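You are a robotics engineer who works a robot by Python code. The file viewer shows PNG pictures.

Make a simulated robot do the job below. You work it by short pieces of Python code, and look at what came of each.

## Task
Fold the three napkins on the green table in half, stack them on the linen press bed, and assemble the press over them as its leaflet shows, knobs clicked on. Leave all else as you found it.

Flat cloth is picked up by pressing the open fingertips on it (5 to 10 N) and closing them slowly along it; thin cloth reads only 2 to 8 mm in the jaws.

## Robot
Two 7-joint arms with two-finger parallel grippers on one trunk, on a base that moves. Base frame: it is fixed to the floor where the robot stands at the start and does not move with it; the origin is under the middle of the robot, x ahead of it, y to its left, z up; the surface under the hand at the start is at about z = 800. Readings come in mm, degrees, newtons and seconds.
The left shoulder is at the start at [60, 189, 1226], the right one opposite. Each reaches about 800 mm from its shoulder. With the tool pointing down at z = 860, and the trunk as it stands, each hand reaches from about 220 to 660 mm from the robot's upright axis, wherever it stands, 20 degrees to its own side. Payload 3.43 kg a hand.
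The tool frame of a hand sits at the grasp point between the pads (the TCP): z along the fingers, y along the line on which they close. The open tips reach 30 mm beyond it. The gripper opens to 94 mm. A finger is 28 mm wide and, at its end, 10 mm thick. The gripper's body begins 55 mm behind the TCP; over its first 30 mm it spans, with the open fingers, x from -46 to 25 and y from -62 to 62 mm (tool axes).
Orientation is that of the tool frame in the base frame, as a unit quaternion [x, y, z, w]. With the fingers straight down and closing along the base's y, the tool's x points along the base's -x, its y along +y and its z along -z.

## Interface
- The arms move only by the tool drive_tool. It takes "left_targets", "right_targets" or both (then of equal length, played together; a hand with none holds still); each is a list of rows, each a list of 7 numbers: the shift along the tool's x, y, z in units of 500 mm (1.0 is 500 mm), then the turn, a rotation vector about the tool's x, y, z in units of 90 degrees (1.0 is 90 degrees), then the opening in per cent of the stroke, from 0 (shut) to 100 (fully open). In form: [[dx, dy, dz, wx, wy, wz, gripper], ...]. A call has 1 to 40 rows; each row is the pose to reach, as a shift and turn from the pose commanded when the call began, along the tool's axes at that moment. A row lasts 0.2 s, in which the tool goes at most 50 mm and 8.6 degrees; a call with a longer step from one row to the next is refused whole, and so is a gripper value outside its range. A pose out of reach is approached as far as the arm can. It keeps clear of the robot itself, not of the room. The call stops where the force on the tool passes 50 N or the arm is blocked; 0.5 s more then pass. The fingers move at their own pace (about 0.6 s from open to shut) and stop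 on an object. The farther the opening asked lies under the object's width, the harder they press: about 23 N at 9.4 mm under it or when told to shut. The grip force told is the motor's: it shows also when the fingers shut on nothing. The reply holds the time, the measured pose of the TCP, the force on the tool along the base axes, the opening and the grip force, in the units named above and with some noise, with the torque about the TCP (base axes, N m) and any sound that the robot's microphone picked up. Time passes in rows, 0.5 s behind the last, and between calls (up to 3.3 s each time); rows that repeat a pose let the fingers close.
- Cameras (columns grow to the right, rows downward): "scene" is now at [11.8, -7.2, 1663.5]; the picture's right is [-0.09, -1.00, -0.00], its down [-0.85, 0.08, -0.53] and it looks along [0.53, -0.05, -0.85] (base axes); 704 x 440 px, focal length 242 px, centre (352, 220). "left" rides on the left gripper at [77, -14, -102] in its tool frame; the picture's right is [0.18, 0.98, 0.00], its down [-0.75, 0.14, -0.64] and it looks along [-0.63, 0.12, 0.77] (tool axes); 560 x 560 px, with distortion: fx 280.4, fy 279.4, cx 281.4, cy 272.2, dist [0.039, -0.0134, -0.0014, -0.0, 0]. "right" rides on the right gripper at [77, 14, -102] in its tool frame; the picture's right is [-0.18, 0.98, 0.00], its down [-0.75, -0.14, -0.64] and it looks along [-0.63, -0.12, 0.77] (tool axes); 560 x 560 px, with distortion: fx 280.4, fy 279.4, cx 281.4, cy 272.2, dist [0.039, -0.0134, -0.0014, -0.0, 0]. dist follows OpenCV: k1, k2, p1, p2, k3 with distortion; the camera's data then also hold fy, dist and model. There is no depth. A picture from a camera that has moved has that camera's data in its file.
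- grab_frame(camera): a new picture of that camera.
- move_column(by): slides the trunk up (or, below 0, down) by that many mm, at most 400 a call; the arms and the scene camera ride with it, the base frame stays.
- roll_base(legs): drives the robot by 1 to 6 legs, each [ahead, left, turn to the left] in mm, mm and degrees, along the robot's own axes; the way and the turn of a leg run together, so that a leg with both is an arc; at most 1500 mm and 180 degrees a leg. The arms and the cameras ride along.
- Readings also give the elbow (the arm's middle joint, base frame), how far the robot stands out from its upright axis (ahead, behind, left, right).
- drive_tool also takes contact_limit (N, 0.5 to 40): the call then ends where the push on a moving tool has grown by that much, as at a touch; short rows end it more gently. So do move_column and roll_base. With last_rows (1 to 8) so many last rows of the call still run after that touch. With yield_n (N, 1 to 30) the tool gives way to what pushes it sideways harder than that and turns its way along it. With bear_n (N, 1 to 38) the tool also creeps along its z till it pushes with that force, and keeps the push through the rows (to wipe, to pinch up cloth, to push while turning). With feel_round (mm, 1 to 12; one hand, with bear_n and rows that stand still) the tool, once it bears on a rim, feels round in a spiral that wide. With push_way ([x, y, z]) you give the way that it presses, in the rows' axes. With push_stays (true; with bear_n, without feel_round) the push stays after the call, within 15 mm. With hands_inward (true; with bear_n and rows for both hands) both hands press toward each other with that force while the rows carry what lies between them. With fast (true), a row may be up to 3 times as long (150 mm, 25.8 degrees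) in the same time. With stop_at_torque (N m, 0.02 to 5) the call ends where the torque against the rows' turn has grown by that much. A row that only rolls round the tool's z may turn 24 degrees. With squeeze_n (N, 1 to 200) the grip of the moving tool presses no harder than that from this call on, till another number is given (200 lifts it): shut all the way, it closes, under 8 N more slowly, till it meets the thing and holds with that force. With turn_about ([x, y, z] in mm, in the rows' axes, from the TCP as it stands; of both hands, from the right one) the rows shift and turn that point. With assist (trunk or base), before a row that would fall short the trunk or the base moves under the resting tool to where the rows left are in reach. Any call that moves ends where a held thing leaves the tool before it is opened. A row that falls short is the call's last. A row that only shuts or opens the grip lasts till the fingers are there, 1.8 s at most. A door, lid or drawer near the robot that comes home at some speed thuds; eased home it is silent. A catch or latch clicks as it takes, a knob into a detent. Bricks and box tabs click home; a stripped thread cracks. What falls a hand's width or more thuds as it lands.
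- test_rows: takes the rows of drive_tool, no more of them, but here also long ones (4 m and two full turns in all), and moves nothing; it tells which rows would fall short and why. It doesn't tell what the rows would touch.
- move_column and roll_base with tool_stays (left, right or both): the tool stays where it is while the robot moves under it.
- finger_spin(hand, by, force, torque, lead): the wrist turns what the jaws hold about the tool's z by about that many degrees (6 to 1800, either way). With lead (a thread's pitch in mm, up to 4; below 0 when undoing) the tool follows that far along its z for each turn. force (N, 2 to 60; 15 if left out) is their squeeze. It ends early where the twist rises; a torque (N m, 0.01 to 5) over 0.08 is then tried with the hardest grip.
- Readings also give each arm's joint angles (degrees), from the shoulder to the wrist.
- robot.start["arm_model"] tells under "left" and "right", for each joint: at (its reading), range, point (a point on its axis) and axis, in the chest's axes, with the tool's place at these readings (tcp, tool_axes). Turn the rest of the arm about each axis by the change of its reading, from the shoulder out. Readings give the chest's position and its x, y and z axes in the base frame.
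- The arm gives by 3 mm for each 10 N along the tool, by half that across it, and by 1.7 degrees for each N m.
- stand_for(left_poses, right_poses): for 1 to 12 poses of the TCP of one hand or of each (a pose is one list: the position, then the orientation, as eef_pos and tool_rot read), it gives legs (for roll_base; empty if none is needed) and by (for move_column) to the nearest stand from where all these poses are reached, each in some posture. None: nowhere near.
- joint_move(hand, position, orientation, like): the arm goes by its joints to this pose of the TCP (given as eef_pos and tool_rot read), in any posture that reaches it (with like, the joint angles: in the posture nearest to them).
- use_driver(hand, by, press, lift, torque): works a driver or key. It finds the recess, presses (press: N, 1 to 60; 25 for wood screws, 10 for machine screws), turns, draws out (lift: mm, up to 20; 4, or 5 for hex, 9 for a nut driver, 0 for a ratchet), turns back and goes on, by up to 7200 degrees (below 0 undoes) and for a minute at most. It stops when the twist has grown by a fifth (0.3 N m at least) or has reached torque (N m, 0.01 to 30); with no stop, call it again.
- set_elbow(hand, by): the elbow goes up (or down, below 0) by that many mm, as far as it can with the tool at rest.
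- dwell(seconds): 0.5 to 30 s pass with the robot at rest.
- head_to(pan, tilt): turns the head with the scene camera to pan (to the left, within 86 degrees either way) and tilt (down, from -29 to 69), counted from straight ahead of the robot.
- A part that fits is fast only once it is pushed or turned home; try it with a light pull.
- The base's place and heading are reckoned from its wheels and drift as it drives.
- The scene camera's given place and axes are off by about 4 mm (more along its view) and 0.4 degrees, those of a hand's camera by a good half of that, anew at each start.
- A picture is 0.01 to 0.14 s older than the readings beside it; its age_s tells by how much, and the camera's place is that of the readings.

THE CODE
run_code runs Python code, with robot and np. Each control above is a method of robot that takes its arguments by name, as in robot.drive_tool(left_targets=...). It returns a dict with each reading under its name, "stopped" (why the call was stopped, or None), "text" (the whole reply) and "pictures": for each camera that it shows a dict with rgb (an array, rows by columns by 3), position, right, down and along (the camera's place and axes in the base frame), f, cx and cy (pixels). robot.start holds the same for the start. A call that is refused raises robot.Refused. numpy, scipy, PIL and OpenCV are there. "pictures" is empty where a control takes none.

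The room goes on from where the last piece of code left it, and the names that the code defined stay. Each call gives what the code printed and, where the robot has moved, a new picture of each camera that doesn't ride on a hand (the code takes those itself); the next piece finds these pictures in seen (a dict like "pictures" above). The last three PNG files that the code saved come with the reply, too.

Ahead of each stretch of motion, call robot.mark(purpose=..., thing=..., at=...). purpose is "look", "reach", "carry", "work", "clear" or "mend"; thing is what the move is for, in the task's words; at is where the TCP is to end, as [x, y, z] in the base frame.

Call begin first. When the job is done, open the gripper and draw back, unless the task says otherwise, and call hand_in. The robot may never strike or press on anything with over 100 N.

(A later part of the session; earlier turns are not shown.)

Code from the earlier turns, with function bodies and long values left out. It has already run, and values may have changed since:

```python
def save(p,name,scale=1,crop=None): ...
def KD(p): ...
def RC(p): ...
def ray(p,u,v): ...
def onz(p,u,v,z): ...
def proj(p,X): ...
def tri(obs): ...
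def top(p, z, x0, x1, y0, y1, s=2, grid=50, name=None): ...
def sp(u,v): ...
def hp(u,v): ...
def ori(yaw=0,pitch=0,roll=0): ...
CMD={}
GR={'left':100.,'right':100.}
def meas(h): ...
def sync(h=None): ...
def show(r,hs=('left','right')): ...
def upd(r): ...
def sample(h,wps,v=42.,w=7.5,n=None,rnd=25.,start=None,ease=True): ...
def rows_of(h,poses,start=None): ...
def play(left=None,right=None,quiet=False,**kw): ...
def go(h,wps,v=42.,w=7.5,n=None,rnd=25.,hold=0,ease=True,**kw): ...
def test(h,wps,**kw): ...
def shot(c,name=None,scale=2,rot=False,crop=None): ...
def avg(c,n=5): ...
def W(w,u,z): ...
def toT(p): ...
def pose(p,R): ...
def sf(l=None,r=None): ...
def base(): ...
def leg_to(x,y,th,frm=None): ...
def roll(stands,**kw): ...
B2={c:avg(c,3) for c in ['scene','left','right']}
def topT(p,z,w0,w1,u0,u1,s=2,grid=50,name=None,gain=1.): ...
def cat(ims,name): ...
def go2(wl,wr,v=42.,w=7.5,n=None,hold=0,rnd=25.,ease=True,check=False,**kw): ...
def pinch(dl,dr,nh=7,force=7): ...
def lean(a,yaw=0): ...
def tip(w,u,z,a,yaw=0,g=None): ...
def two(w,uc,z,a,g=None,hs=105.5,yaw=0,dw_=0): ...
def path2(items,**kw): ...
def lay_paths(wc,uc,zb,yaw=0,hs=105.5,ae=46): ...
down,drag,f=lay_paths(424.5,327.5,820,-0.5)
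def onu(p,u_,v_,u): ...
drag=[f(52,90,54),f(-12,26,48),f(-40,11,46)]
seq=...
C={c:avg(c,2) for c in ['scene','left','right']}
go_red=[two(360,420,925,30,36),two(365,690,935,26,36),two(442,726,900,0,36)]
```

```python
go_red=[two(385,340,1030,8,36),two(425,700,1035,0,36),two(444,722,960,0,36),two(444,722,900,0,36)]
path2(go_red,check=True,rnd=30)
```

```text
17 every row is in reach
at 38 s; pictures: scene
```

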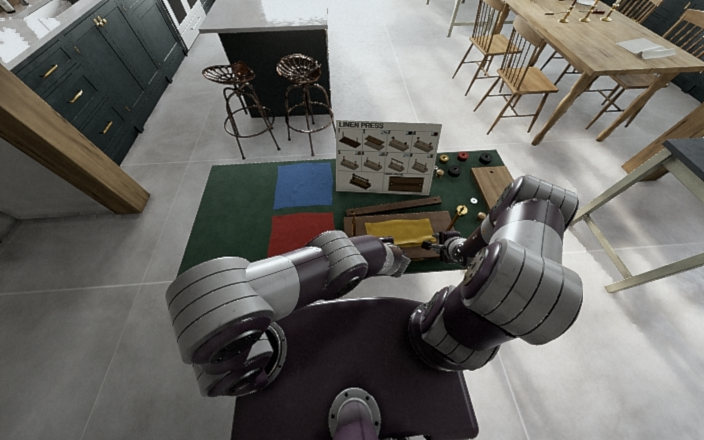

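```python
robot.mark(purpose='reach',thing='red napkin',at=two(444,722,812,0)[0][0].tolist())
path2([two(385,340,1030,8,36),two(425,700,1035,0,36),two(444,722,960,0,36),two(444,722,812,0,36)],rnd=30,v=38)
C={c:avg(c,2) for c in ['scene','left','right']}
cat([topT(C['left'],799,290,600,730,900,2.5),topT(C['right'],799,290,600,540,730,2.5)],'t.png')
topT(C['scene'],830,300,560,120,540,3,name='s.png');
```

```text
t 44.0 stopped: None
  left [647.7 682.5 841.3] ypr [-105.2    0.1    0.2] F [0.0, 0.1, 0.2] T [-0.02, 0.0, 0.0] w 34.6 g 0.0 q [10, 53, 38, 68, 0, 21, -101]
  right [591.8 478.6 842.8] ypr [-105.6    0.2   -0.1] F [0.2, 0.1, 0.1] T [-0.04, 0.02, 0.0] w 34.2 g 0.1 q [-30, 75, 1, 76, 0, 28, 121]
  | left joints allow a turn about the tool's z of: [70.0, -270.0]
  | right joints allow a turn about the tool's z of: [50.0, -290.0]
at 44 s; pictures: scene, t.png, s.png
```

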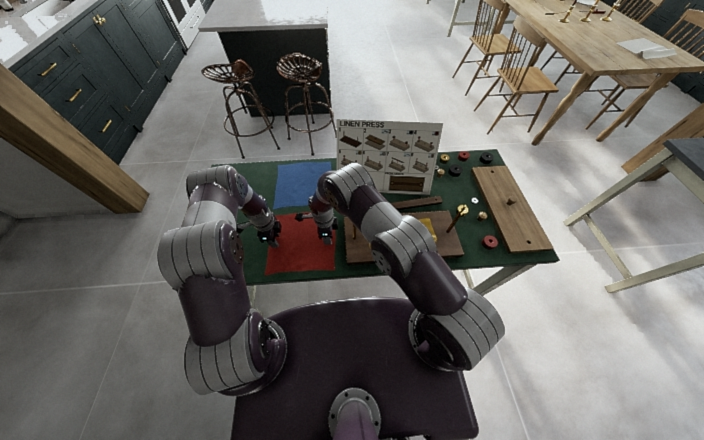

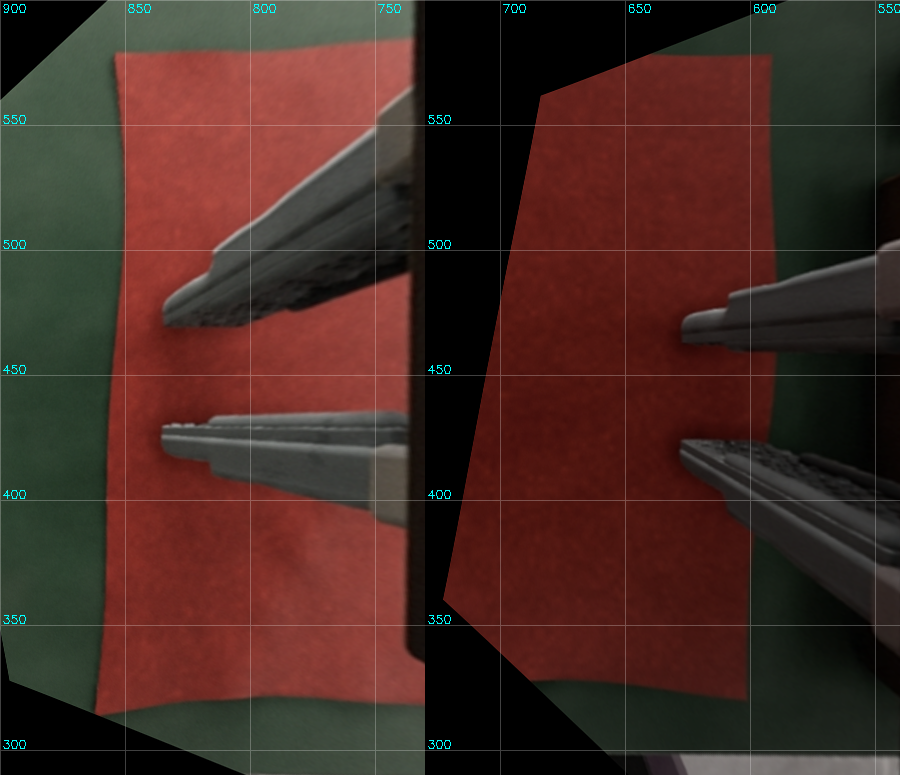

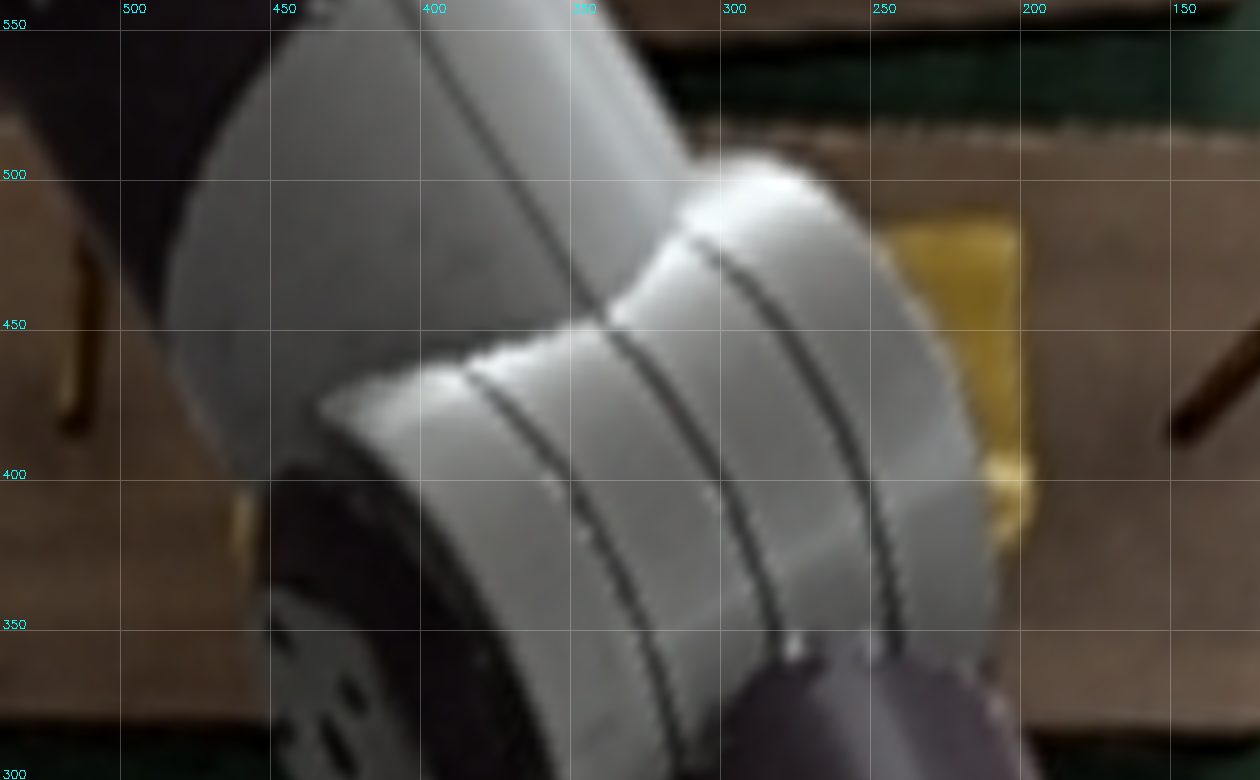

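```python
def pinch(dl,dr,nh=7,force=7,ns=5):
    out={}
    g0=GR['left']
    gs=[g0]*nh+list(np.linspace(g0,16,ns+1)[1:])+[0,0]
    for h,d in (('left',dl),('right',dr)):
        p,R=CMD[h];out[h]=[(p+d,R,float(g)) for g in gs]
    return play(out['left'],out['right'],bear_n=force)
robot.mark(purpose='work',thing='red napkin',at=two(445,722,800,0)[0][0].tolist())
pinch(W(1,0,0),W(5.5,0,0))
C={c:avg(c,2) for c in ['scene','left','right']}
save(C['left'],'l.png',4,(170,110,420,320));save(C['right'],'r.png',4,(150,0,400,260))
cat([topT(C['left'],799,290,600,730,900,2.5),topT(C['right'],799,290,600,540,730,2.5),topT(C['scene'],799,290,600,560,880,2.5)],'t.png')
```

```text
t 47.7 stopped: None
  left [649.3 681.9 830.1] ypr [-105.4   -0.     0.2] F [0.9, 0.0, 7.2] T [0.01, -0.05, 0.0] w 1.9 g 22.6 q [10, 55, 37, 66, 0, 21, -100]
  right [597.7 477.6 830.1] ypr [-105.6    0.    -0.2] F [-0.9, -0.8, 6.9] T [-0.06, -0.09, -0.03] w 1.9 g 22.8 q [-30, 78, 1, 72, 0, 29, 121]
  | left joints allow a turn about the tool's z of: [70.0, -270.0]
  | right joints allow a turn about the tool's z of: [50.0, -290.0]
at 48 s; pictures: scene, l.png, r.png, t.png
```

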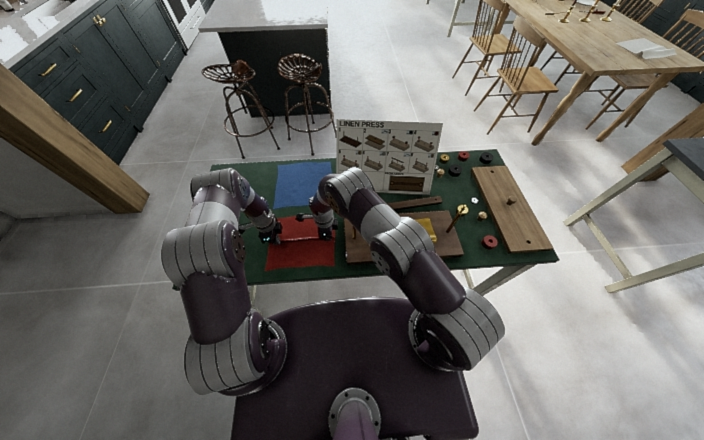

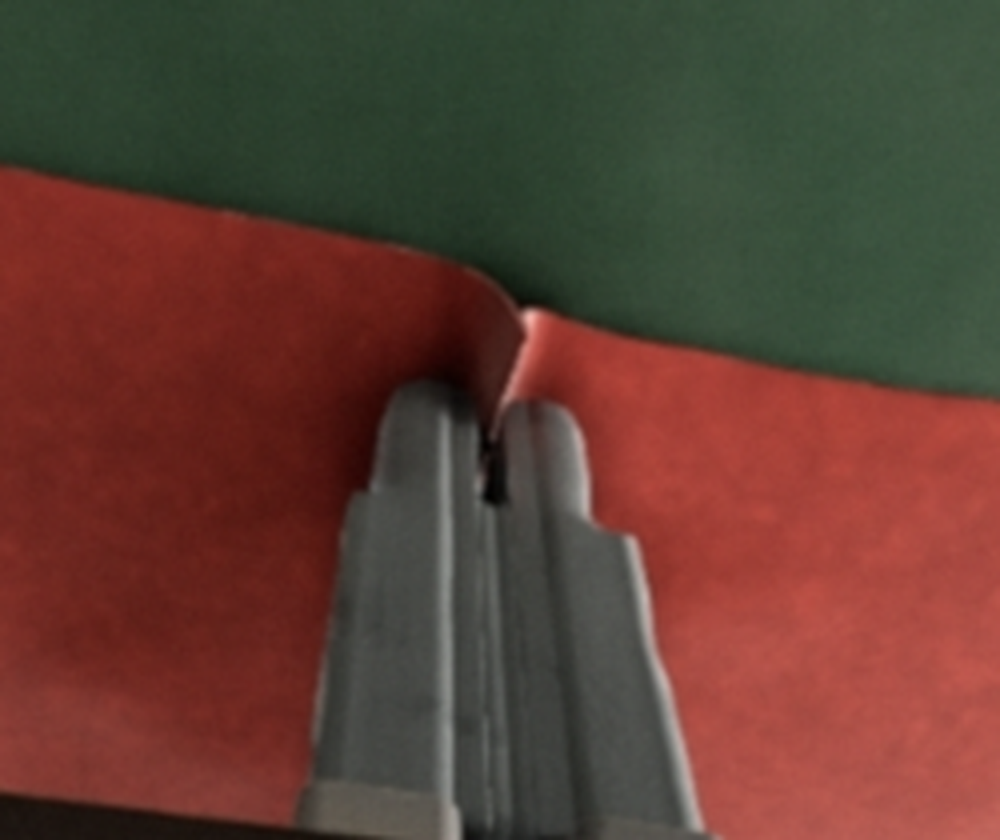

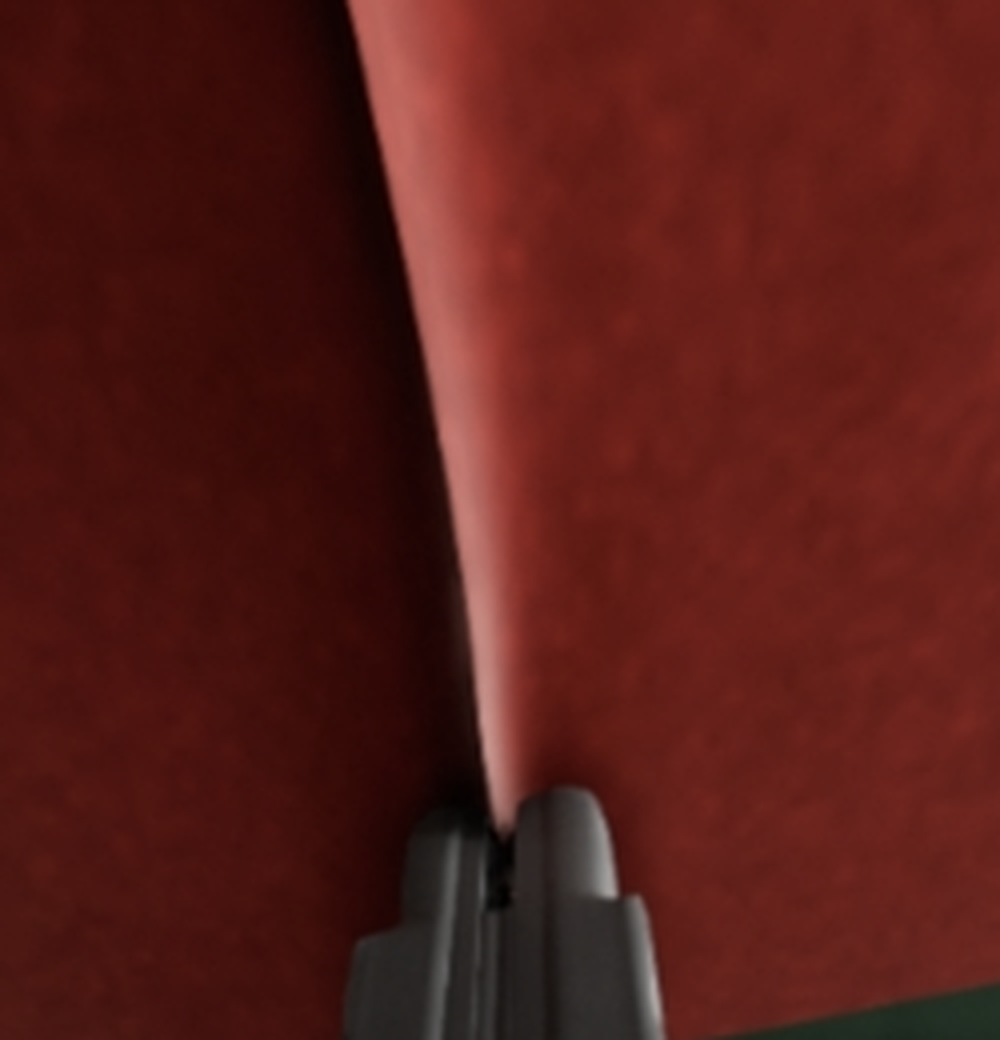

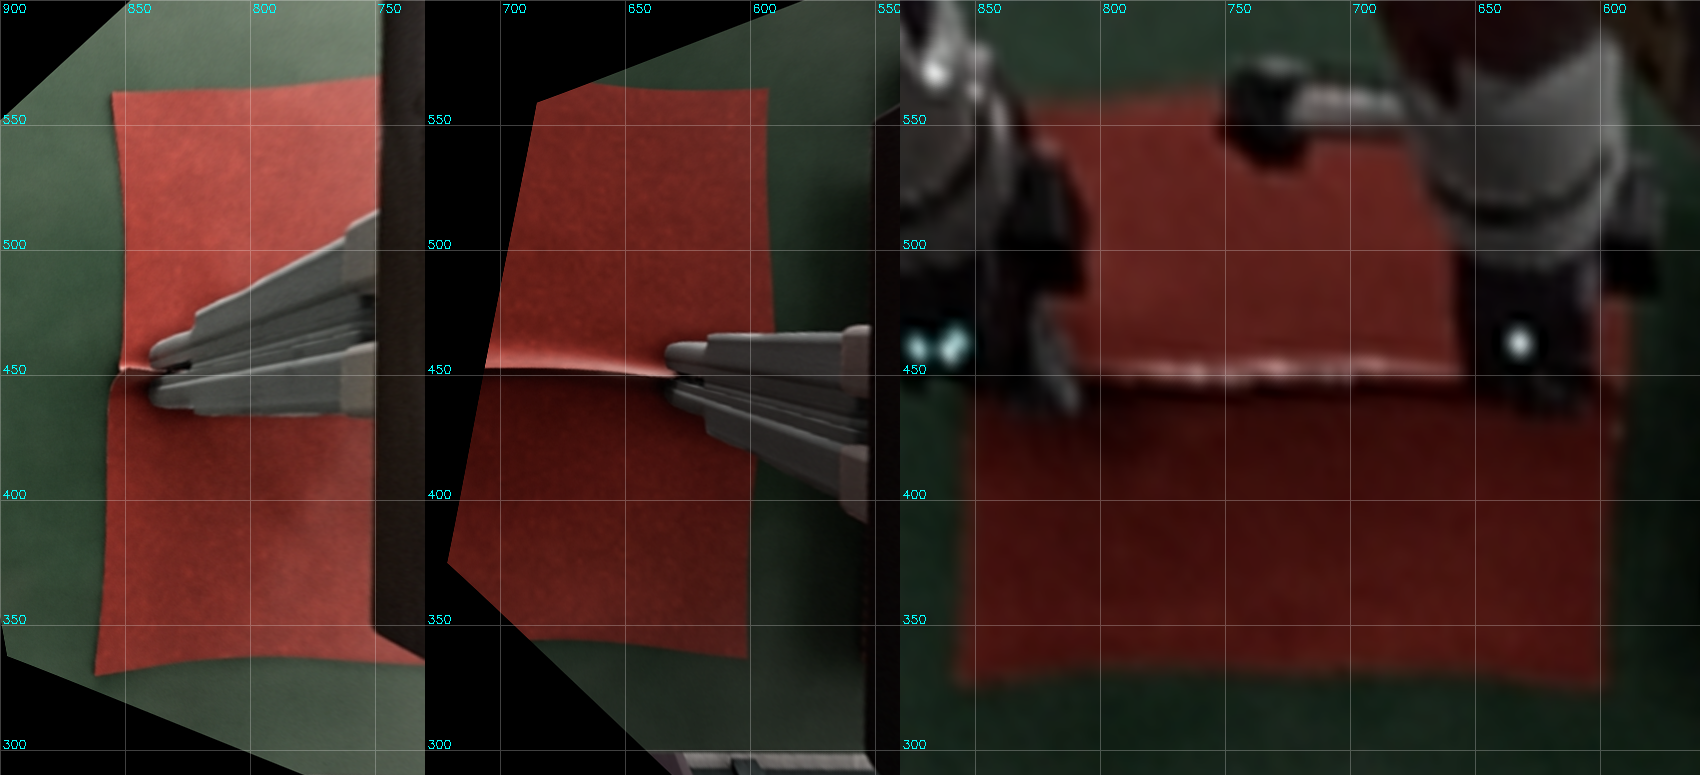

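```python
pth=[two(448,722,930,3),two(478,695,1138,28),two(492,329,1138,38)]
path2(pth,check=True,v=30,rnd=35)
robot.mark(purpose='work',thing='red napkin',at=pth[-1][0][0].tolist())
path2(pth,v=30,rnd=35)
C={c:avg(c,3) for c in ['scene','left','right']}
save(C['left'],'l.png',1.5);save(C['right'],'r.png',1.5)
cat([topT(C[c],828,300,560,110,540,1.3) for c in C],'t.png')
```

```text
25 every row is in reach
t 54.0 stopped: None
  left [ 571.8  293.9 1160. ] ypr [-105.1    0.    37.9] F [0.5, 0.7, -1.2] T [-0.06, -0.05, -0.1] w 1.9 g 22.6 q [-46, 17, 40, 65, -45, 38, -13]
  right [ 515.7   90.2 1158.9] ypr [-105.1    0.3   38.2] F [-0.4, 0.0, 0.2] T [0.0, 0.0, 0.01] w 1.9 g 23.2 q [26, 2, 37, 96, 59, 18, 11]
  | left joints allow a turn about the tool's z of: [160.0, -200.0]
  | right joints allow a turn about the tool's z of: [180.0, -200.0]
at 54 s; pictures: scene, l.png, r.png, t.png
```

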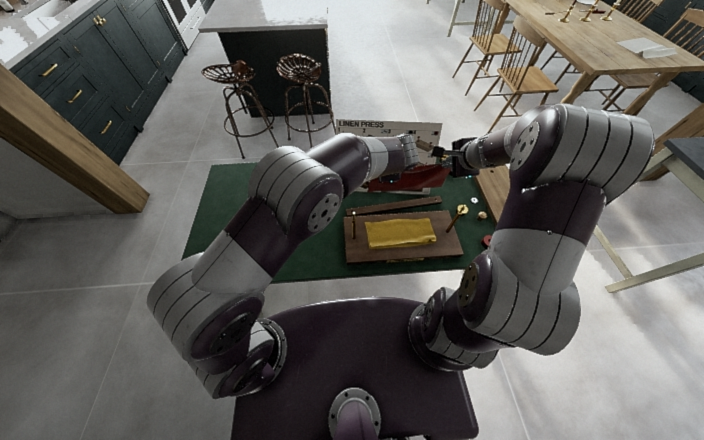

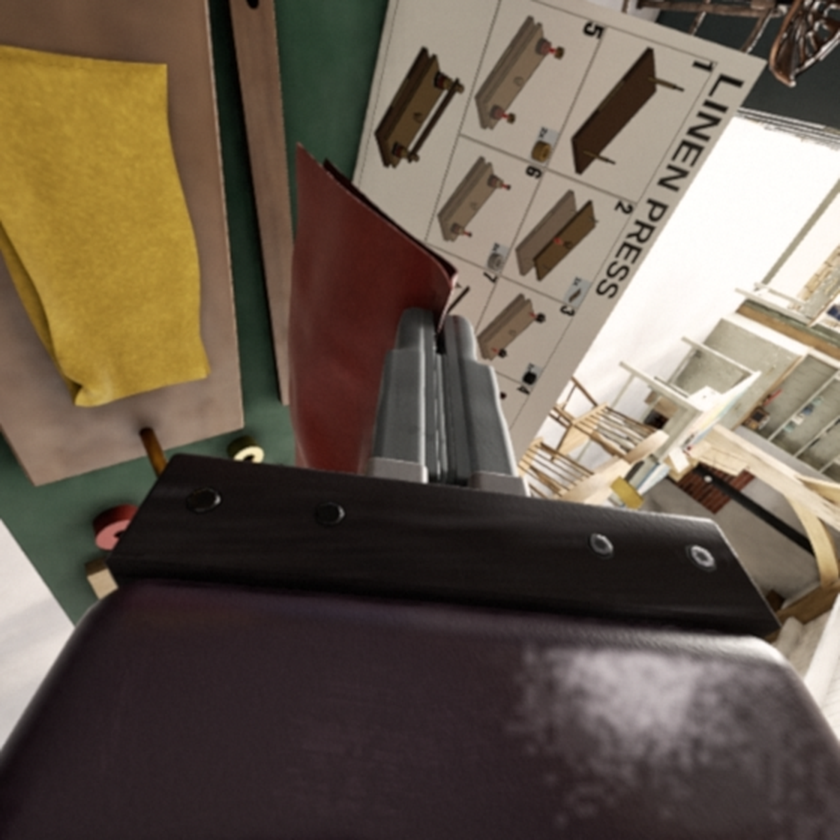

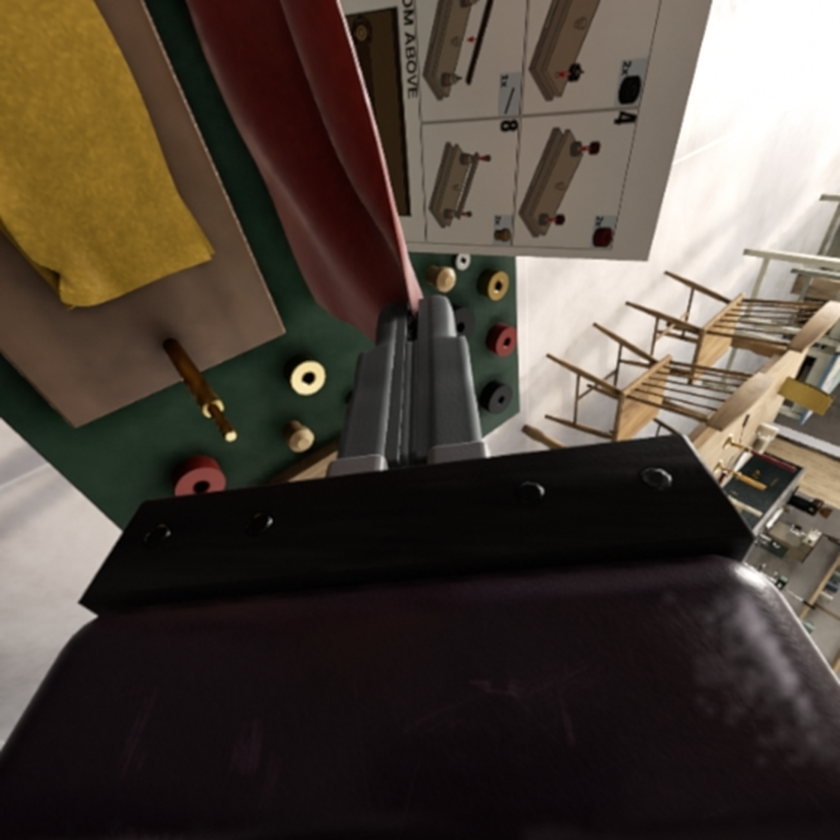

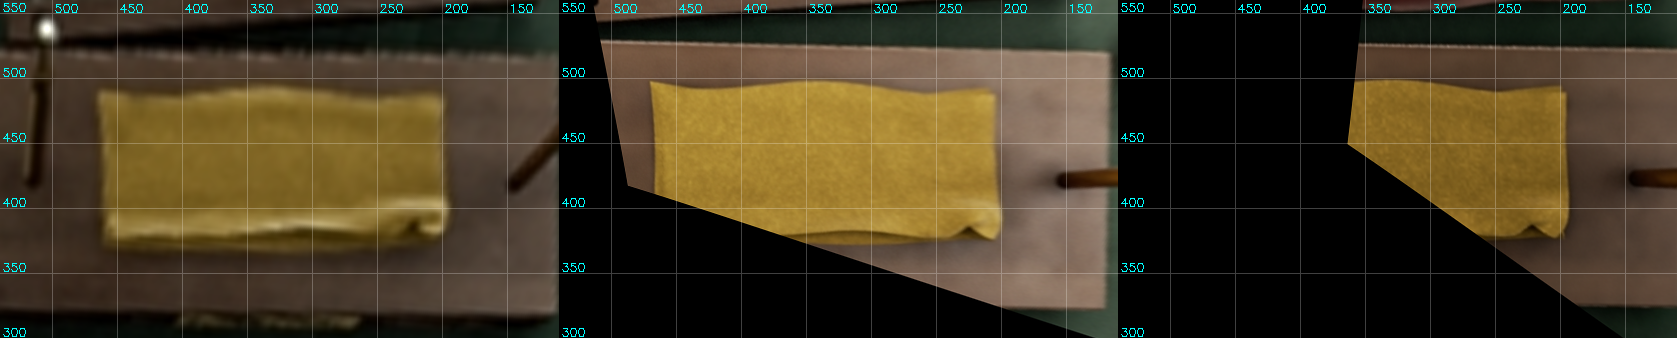

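```python
def multi(h,segs):
    """segs: list of (wps, dict(v,w,n,rnd)) joined without stops"""
    st=CMD[h];g0=GR[h];out=[]
    for wps,k in segs:
        ps=sample(h,wps,start=st,**k);out+=ps;st=ps[-1][:2];GR[h]=ps[-1][2]
    GR[h]=g0
    return out
def multi2(segs,check=False,**kw):
    pl=multi('left',[([i[0] for i in s],k) for s,k in segs]);pr=multi('right',[([i[1] for i in s],k) for s,k in segs])
    assert len(pl)==len(pr),(len(pl),len(pr))
    if check:
        print(len(pl),robot.test_rows(left_targets=rows_of('left',pl[:40]),right_targets=rows_of('right',pr[:40]))['text']);return
    return play(pl,pr,**kw)
g=lambda w,z,a,gr=None: two(w,328,z,a,gr,yaw=-0.5)
segs=[([g(500,992,55),g(498,958,55)],dict(n=9,rnd=12)),([g(478,927,54),g(405,865,48),g(376,849,46)],dict(n=12,rnd=10,ease=False))]
multi2(segs+[([g(350,868,44),g(350,900,35)],dict(n=4))],check=True)
robot.mark(purpose='carry',thing='red napkin',at=g(376,849,46)[0][0].tolist())
multi2(segs)
C={c:avg(c,2) for c in ['scene','left','right']}
save(C['left'],'l.png',1.5);save(C['right'],'r.png',1.5)
cat([topT(C[c],832,300,560,120,540,1.3) for c in C],'t.png')
```

```text
25 every row is in reach
t 59.2 stopped: None
  left [456.9 324.1 867.9] ypr [-105.6   -0.3   45.8] F [0.5, 0.9, -1.5] T [-0.09, -0.13, -0.14] w 2.2 g 23.1 q [-62, 38, 80, 37, -92, 39, 55]
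  right [399.8 120.1 866.5] ypr [-105.5   -0.4   46.2] F [-0.5, -0.2, 0.4] T [0.0, -0.02, 0.03] w 1.9 g 22.7 q [42, 24, 88, 69, 138, 47, -90]
  | left joints allow a turn about the tool's z of: [250.0, -130.0]
  | right joints allow a turn about the tool's z of: [270.0, -80.0]
at 59 s; pictures: scene, l.png, r.png, t.png
```

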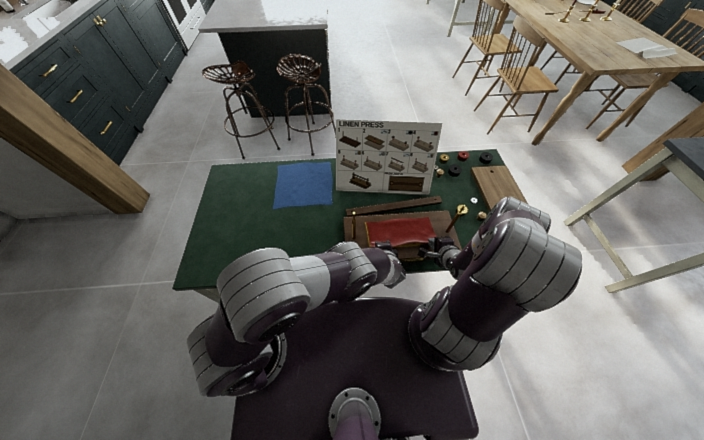

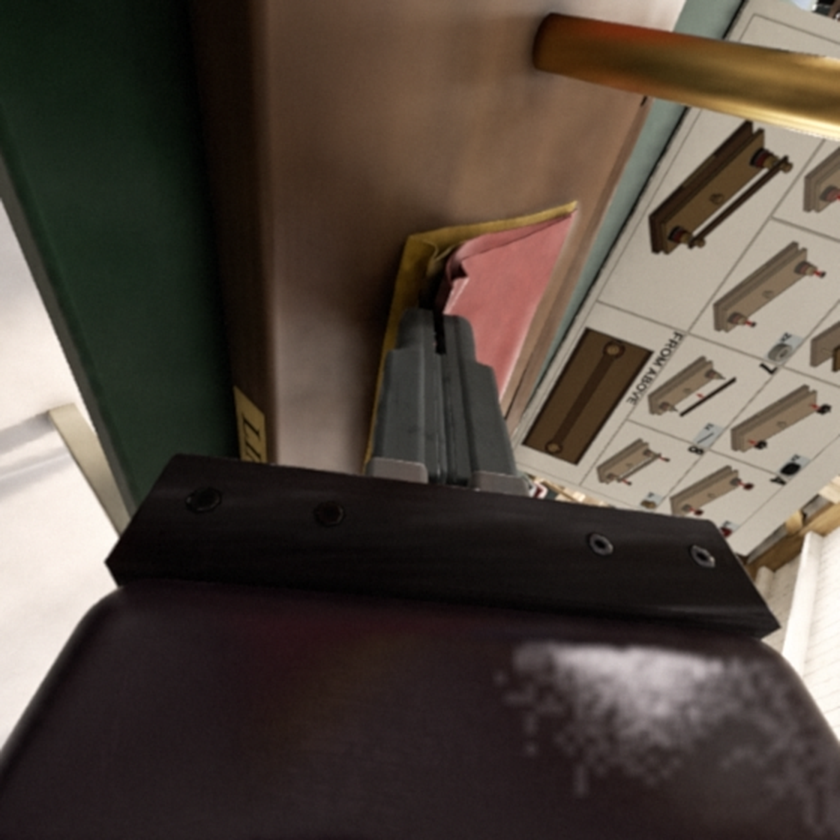

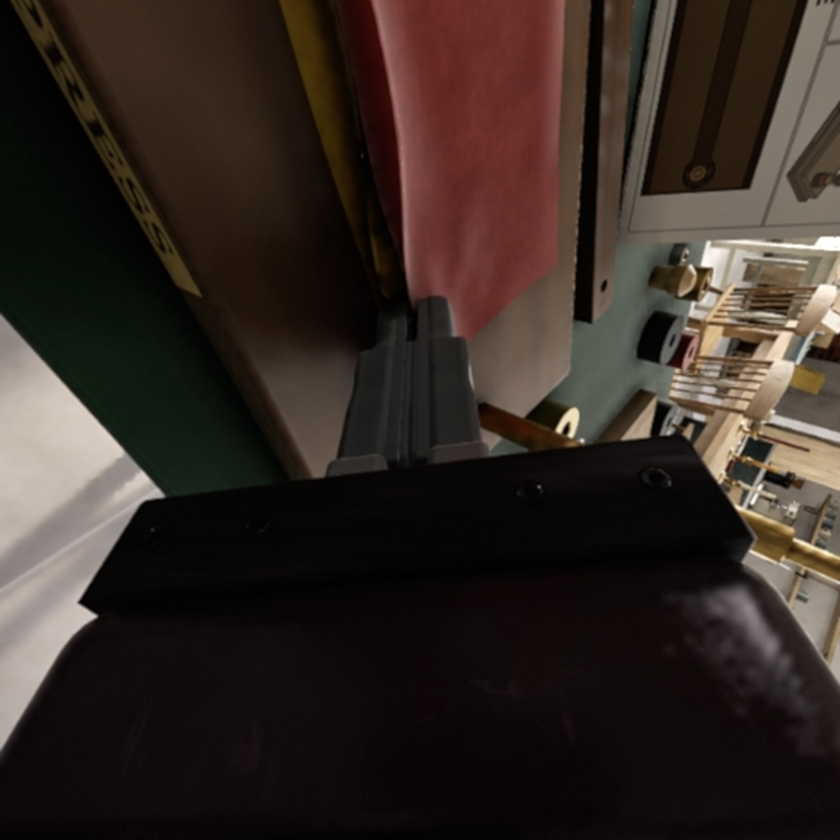

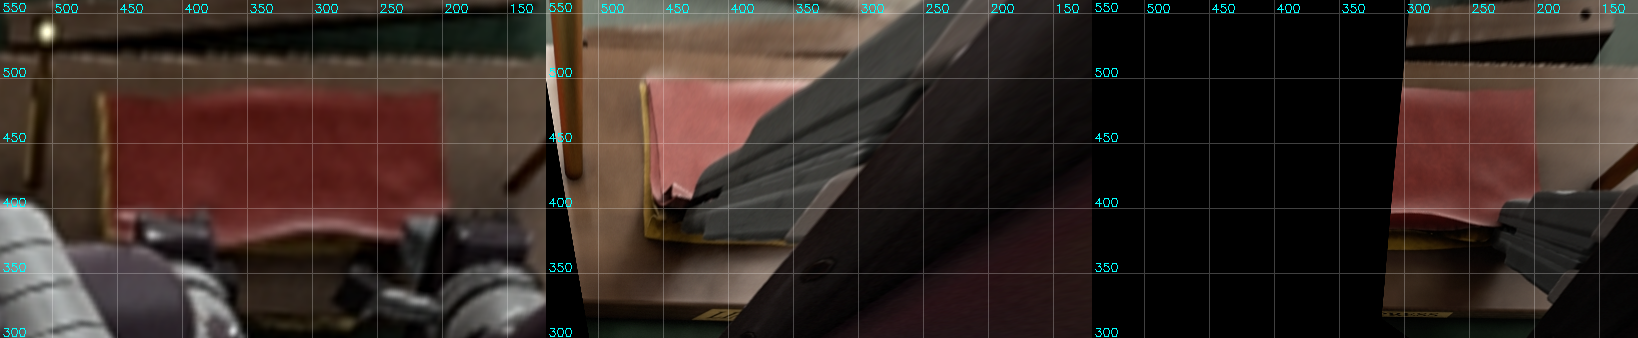

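```python
def release(g,w,z):
    return [g(w,z+2,46,0),g(w,z+6,46,20),g(w,z+6,46,20),g(w-6,z+7,46,20),g(w-16,z+10,45,20),g(w-26,z+16,43,22),g(w-30,z+32,40,28),g(w-27,z+58,34,36)]
seq=release(g,376,849)
up=[two(390,345,1030,8,36,hs=100),two(468,575,1035,0,36,hs=94)]
GR['left']=GR['right']=36
pl=[q[0] for q in seq]+sample('left',[q[0] for q in up],start=seq[-1][0][:2],n=11)
pr=[q[1] for q in seq]+sample('right',[q[1] for q in up],start=seq[-1][1][:2],n=11)
GR['left']=GR['right']=0
t=robot.test_rows(left_targets=rows_of('left',pl),right_targets=rows_of('right',pr))['text'];print(t)
if 'every row' in t:
    robot.mark(purpose='clear',thing='red napkin',at=up[-1][0][0].tolist())
    play(pl,pr)
    C={c:avg(c,2) for c in ['scene','left','right']}
    save(C['right'],'r.png',1.5)
    cat([topT(C[c],832,300,560,120,540,1.3) for c in C],'t.png')
Lx,Rx=B2['left'],B2['right']
for a,b in [((157,142),(153,123)),((212,343),(269,325))]:
    print(toT(tri([(Lx,*hp(*a)),(Rx,*hp(*b))])[0])-np.array([-16,950,0]))
```

```text
right hand would fall short: row 12 (row 12: the arm can't take that pose from this posture; short by 30.0 mm and 6.0 degrees; another posture of the arm reaches the last pose; with assist the robot looks for a place from which the rows are in reach)
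[-71.1 130.7 260.9]
[ -65.8 -124.1  271.5]
at 59 s; pictures: scene
```

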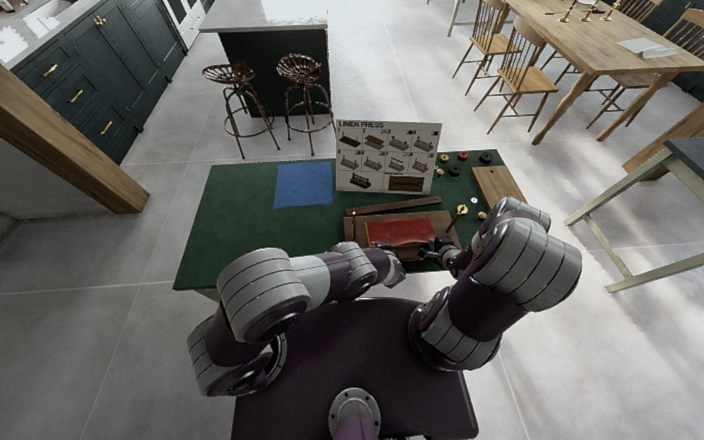

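```python
def joined(seq,up,n,gr=36):
    g0=dict(GR);GR['left']=GR['right']=gr
    pl=[q[0] for q in seq]+sample('left',[q[0] for q in up],start=seq[-1][0][:2],n=n)
    pr=[q[1] for q in seq]+sample('right',[q[1] for q in up],start=seq[-1][1][:2],n=n)
    GR.update(g0);return pl,pr
def t2(pl,pr):
    return robot.test_rows(left_targets=rows_of('left',pl),right_targets=rows_of('right',pr))['text']
ok=None
for mid in [(385,340,1030,8),(385,325,1030,8),(400,325,1040,12),(380,310,1030,14),(410,330,1030,20)]:
    up=[two(*mid,36),two(468,575,1035,0,36,hs=94)]
    pl,pr=joined(seq,up,13);t=t2(pl,pr);print(mid,t[:150])
    if 'every row' in t: ok=1;break
if ok:
    robot.mark(purpose='clear',thing='red napkin',at=up[-1][0][0].tolist())
    play(pl,pr)
    C={c:avg(c,2) for c in ['scene','left','right']}
    save(C['right'],'r.png',1.5)
    cat([topT(C[c],832,300,560,120,540,1.3) for c in C],'t.png')
```

```text
(385, 340, 1030, 8) every row is in reach
t 64.4 stopped: None
  left [ 627.3  522.4 1062.6] ypr [-105.1    0.1   -0.2] F [0.1, 0.1, 0.1] T [-0.02, 0.0, 0.0] w 34.2 g 0.0 q [-11, 27, 28, 78, 0, 46, -79]
  right [ 578.2  341.2 1062.6] ypr [-105.1    0.3    0. ] F [-0.2, -0.1, 0.2] T [-0.01, -0.05, 0.01] w 33.9 g 0.1 q [-14, 49, -16, 104, 0, 42, 104]
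  | left joints allow a turn about the tool's z of: [90.0, -250.0]
  | right joints allow a turn about the tool's z of: [70.0, -270.0]
at 64 s; pictures: scene, r.png, t.png
```

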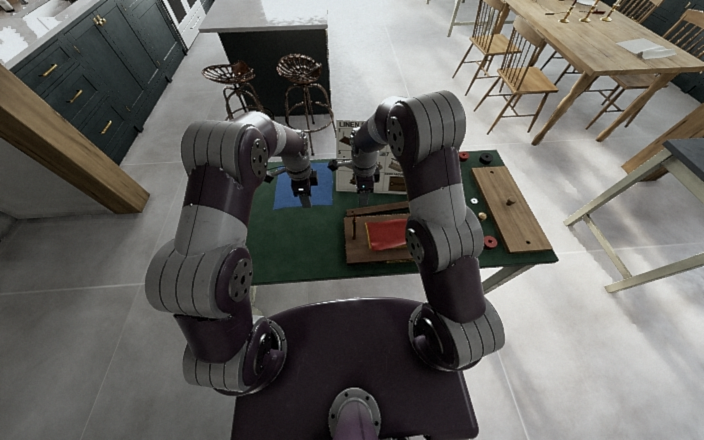

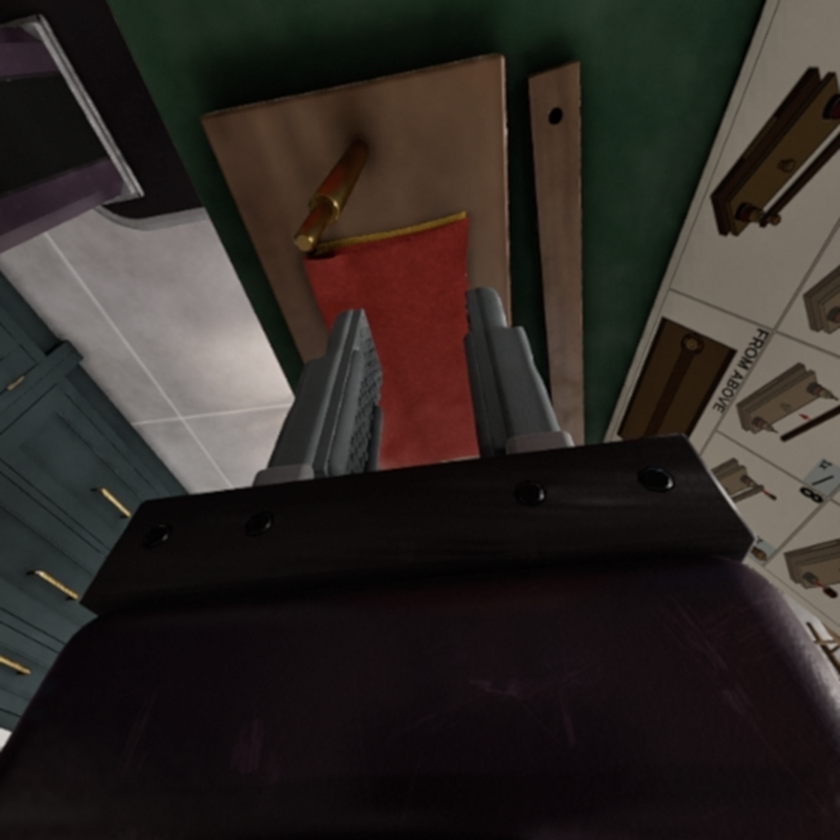

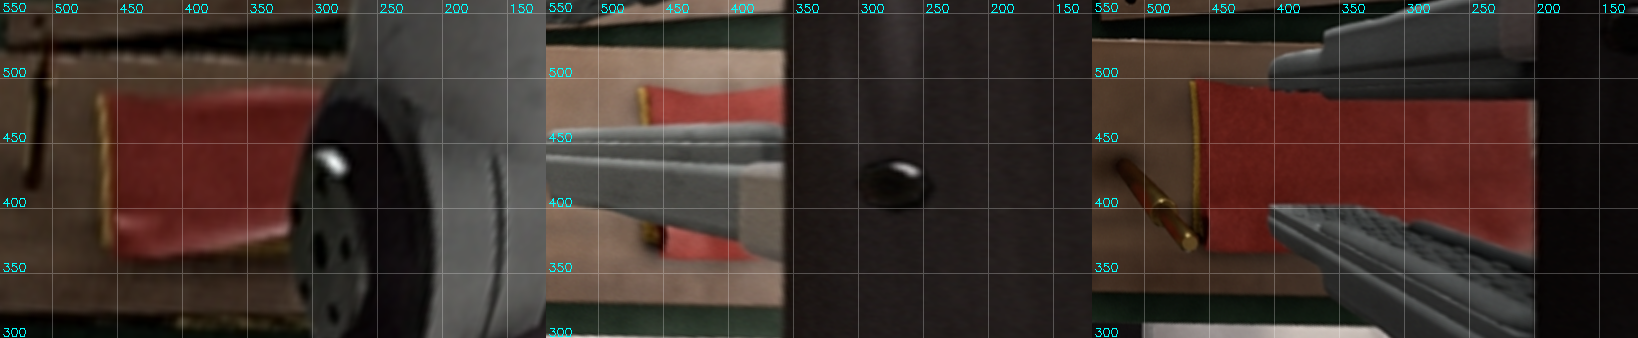

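```python
robot.mark(purpose='reach',thing='blue napkin',at=two(715,735,1035,0)[0][0].tolist())
roll([(215,724)])
C={c:avg(c,2) for c in ['scene','left','right']}
save(C['right'],'r.png',1.5)
cat([topT(C[c],799,560,920,500,900,1.4) for c in C],'t.png')
print(toT(CMD['left'][0]),toT(CMD['right'][0]))
```

```text
t 67.1 stopped: None
  left [ 912.7  599.5 1062.4] ypr [-105.8    0.1   -0.2] F [-0.1, 0.0, 0.4] T [0.0, -0.01, 0.0] w 34.2 g 0.0 q [-11, 27, 28, 79, 0, 46, -79]
  right [ 861.   418.8 1062.2] ypr [-105.9    0.2    0.1] F [-0.1, -0.3, 0.2] T [0.03, -0.02, 0.01] w 33.9 g 0.3 q [-14, 49, -16, 104, 0, 42, 104]
base T [225.7 722.4   0. ] -0.5999999999999996 out [540.0, 260.0, 270.0, 270.0] chest [411.4, 635.3, 1229.4]
[ 722.2  819.1 1062.4] [ 720.   631.2 1062.2]
at 67 s; pictures: scene, r.png, t.png
```

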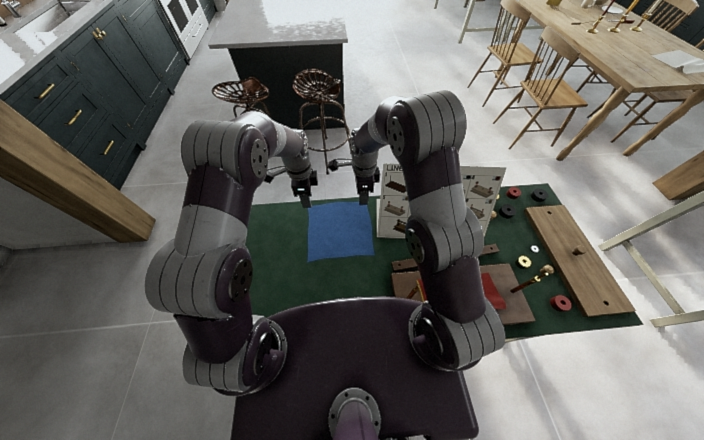

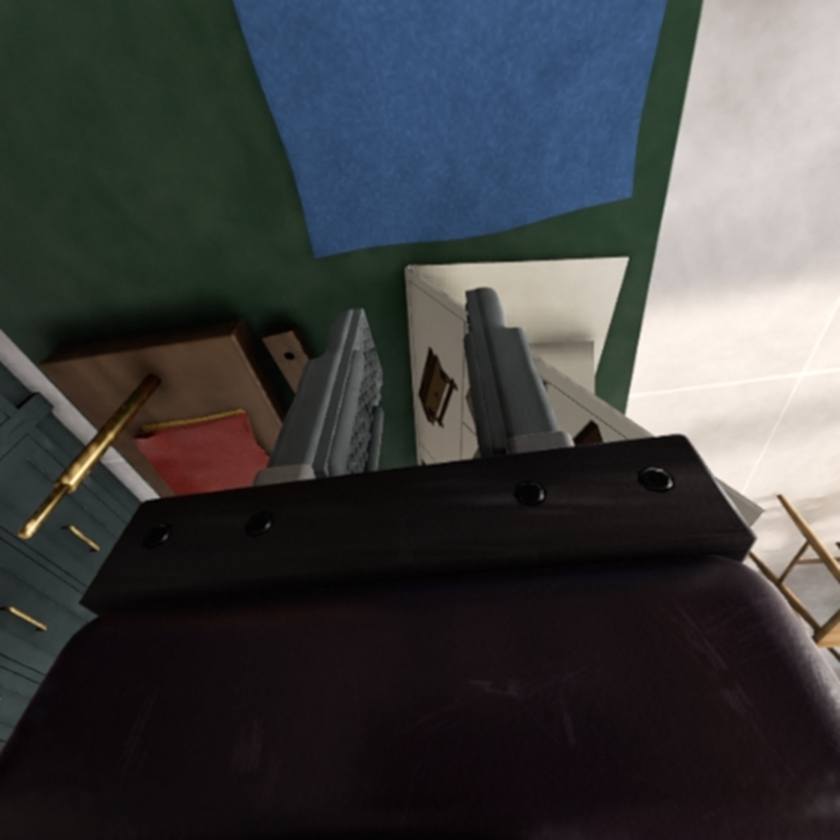

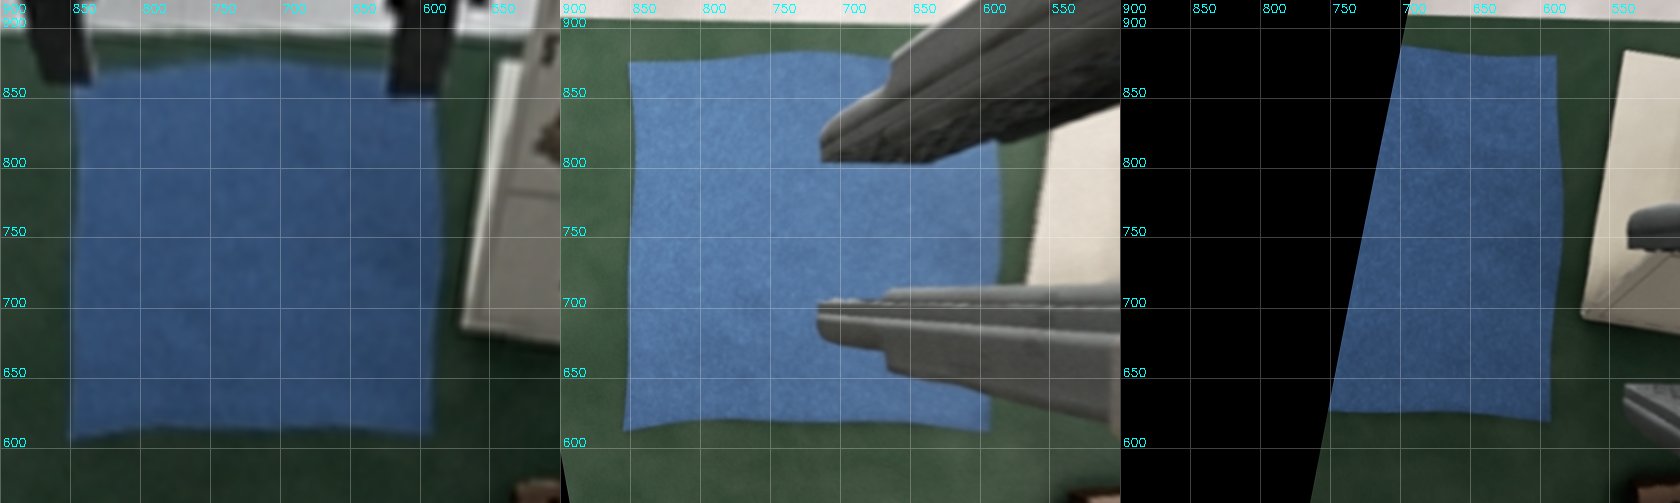

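```python
wl=[tip(738,825,950,0,0,36),tip(744,825,812,0,0,36)];wr=[tip(742,631,950,0,0,36),tip(749.5,631,812,0,0,36)]
go2(wl,wr,check=True)
robot.mark(purpose='reach',thing='blue napkin',at=wl[-1][0].tolist())
go2(wl,wr,v=38)
C={c:avg(c,2) for c in ['scene','left','right']}
cat([topT(C['left'],799,590,900,730,900,2.5),topT(C['right'],799,590,900,540,730,2.5)],'t.png')
```

```text
7 every row is in reach
t 69.0 stopped: None
  left [935.9 599.3 841.7] ypr [-105.4    0.1   -0.1] F [0.1, 0.2, 0.3] T [-0.02, 0.01, 0.0] w 34.2 g 0.1 q [-10, 61, 31, 58, 0, 30, -80]
  right [888.9 411.4 841.4] ypr [-105.4    0.3   -0.2] F [0.4, -0.1, 0.4] T [0.01, 0.03, 0.01] w 33.9 g 0.0 q [-13, 80, -8, 80, 0, 27, 103]
  | left joints allow a turn about the tool's z of: [90.0, -250.0]
  | right joints allow a turn about the tool's z of: [70.0, -270.0]
at 69 s; pictures: scene, t.png
```

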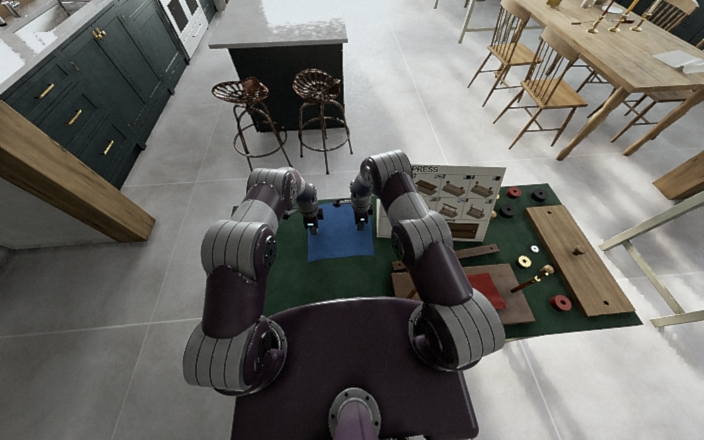

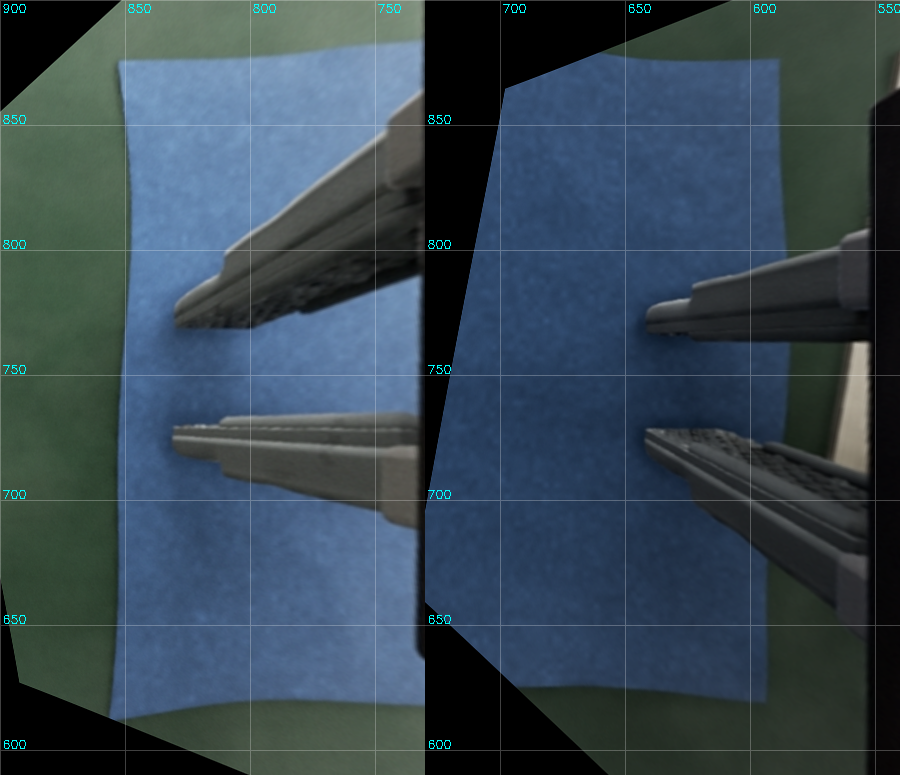

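```python
robot.mark(purpose='work',thing='blue napkin',at=tip(743,825,800,0)[0].tolist())
pinch(W(-.7,0,0),W(.5,0,0))
C={c:avg(c,2) for c in ['scene','left','right']}
cat([topT(C['left'],799,590,900,730,900,2.5),topT(C['right'],799,590,900,540,730,2.5),topT(C['scene'],799,590,900,560,880,2.5)],'t.png')
hs=97
for rw,ru in [(-50,335),(-90,335),(-50,250),(-90,250),(-50,450),(-32,563)]:
    dw=225.7-rw;du=722.4-ru
    g=lambda w,z,a,gr=None: two(w+dw,335+du,z,a,gr,hs=hs)
    items=[two(746,728,930,3,hs=hs,yaw=1.5),g(480,1138,38),g(500,992,55),g(498,958,55),g(478,927,54),g(405,868,48),g(376,855,46),g(350,872,43),g(349,912,34)]
    print(rw,ru,end=' ');path2(items,check=True,v=24,rnd=10)
```

```text
t 77.8 stopped: None
  left [935.9 599.4 829.6] ypr [-105.1   -0.2    0.1] F [0.0, 0.1, 6.5] T [0.01, 0.01, 0.01] w 1.9 g 23.0 q [-10, 64, 30, 56, 0, 29, -79]
  right [890.3 410.6 830. ] ypr [-105.2   -0.2    0.5] F [0.4, 0.6, 7.1] T [-0.04, 0.0, 0.01] w 3.5 g 2.5 q [-13, 82, -7, 78, 0, 26, 102]
  | left joints allow a turn about the tool's z of: [90.0, -250.0]
  | right joints allow a turn about the tool's z of: [70.0, -270.0]
-50 335 33 right hand would fall short: row 18, 19, 20, 21, 22, 23, 24, 25, 26, 27, 28, 29, 30, 31, 32, 33 (row 18: joint 2, 7 at its end (1 is at the shoulder); short by 19.0 mm and 2.0 degrees; another posture of the arm reaches the last pose; with assist the robot looks for a place from which the rows are in reach)
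-90 335 33 right hand would fall short: row 19, 20, 21, 22, 23, 24, 25, 26, 27, 28, 29, 30, 31, 32, 33 (row 19: joint 3, 7 at its end (1 is at the shoulder); short by 13.0 mm and 2.0 degrees; another posture of the arm reaches the last pose; with assist the robot looks for a place from which the rows are in reach)
-50 250 33 right hand would fall short: row 19, 20, 21, 22, 23, 24, 25, 26, 27, 28, 29, 30, 31, 32, 33 (row 19: joint 3, 7 at its end (1 is at the shoulder); short by 25.0 mm and 3.0 degrees; another posture of the arm reaches the last pose; with assist the robot looks for a place from which the rows are in reach)
-90 250 34 right hand would fall short: row 20, 21, 22, 23, 24, 25, 26, 27, 28, 29, 30, 31, 32, 33, 34 (row 20: joint 3, 7 at its end (1 is at the shoulder); short by 12.0 mm and 2.0 degrees; another posture of the arm reaches the last pose; with assist the robot looks for a place from which the rows are in reach)
-50 450 34 right hand would fall short: row 19, 21, 22, 23, 24, 25, 26, 27, 28, 29, 30, 31, 32, 33, 34 (row 19: joint 2 at its end (1 is at the shoulder); short by 21.0 mm and 2.0 degrees; another posture of the arm reaches the last pose; with assist the robot looks for a place from which the rows are in reach)
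-32 563 37 every row is in reach
at 78 s; pictures: scene, t.png
```

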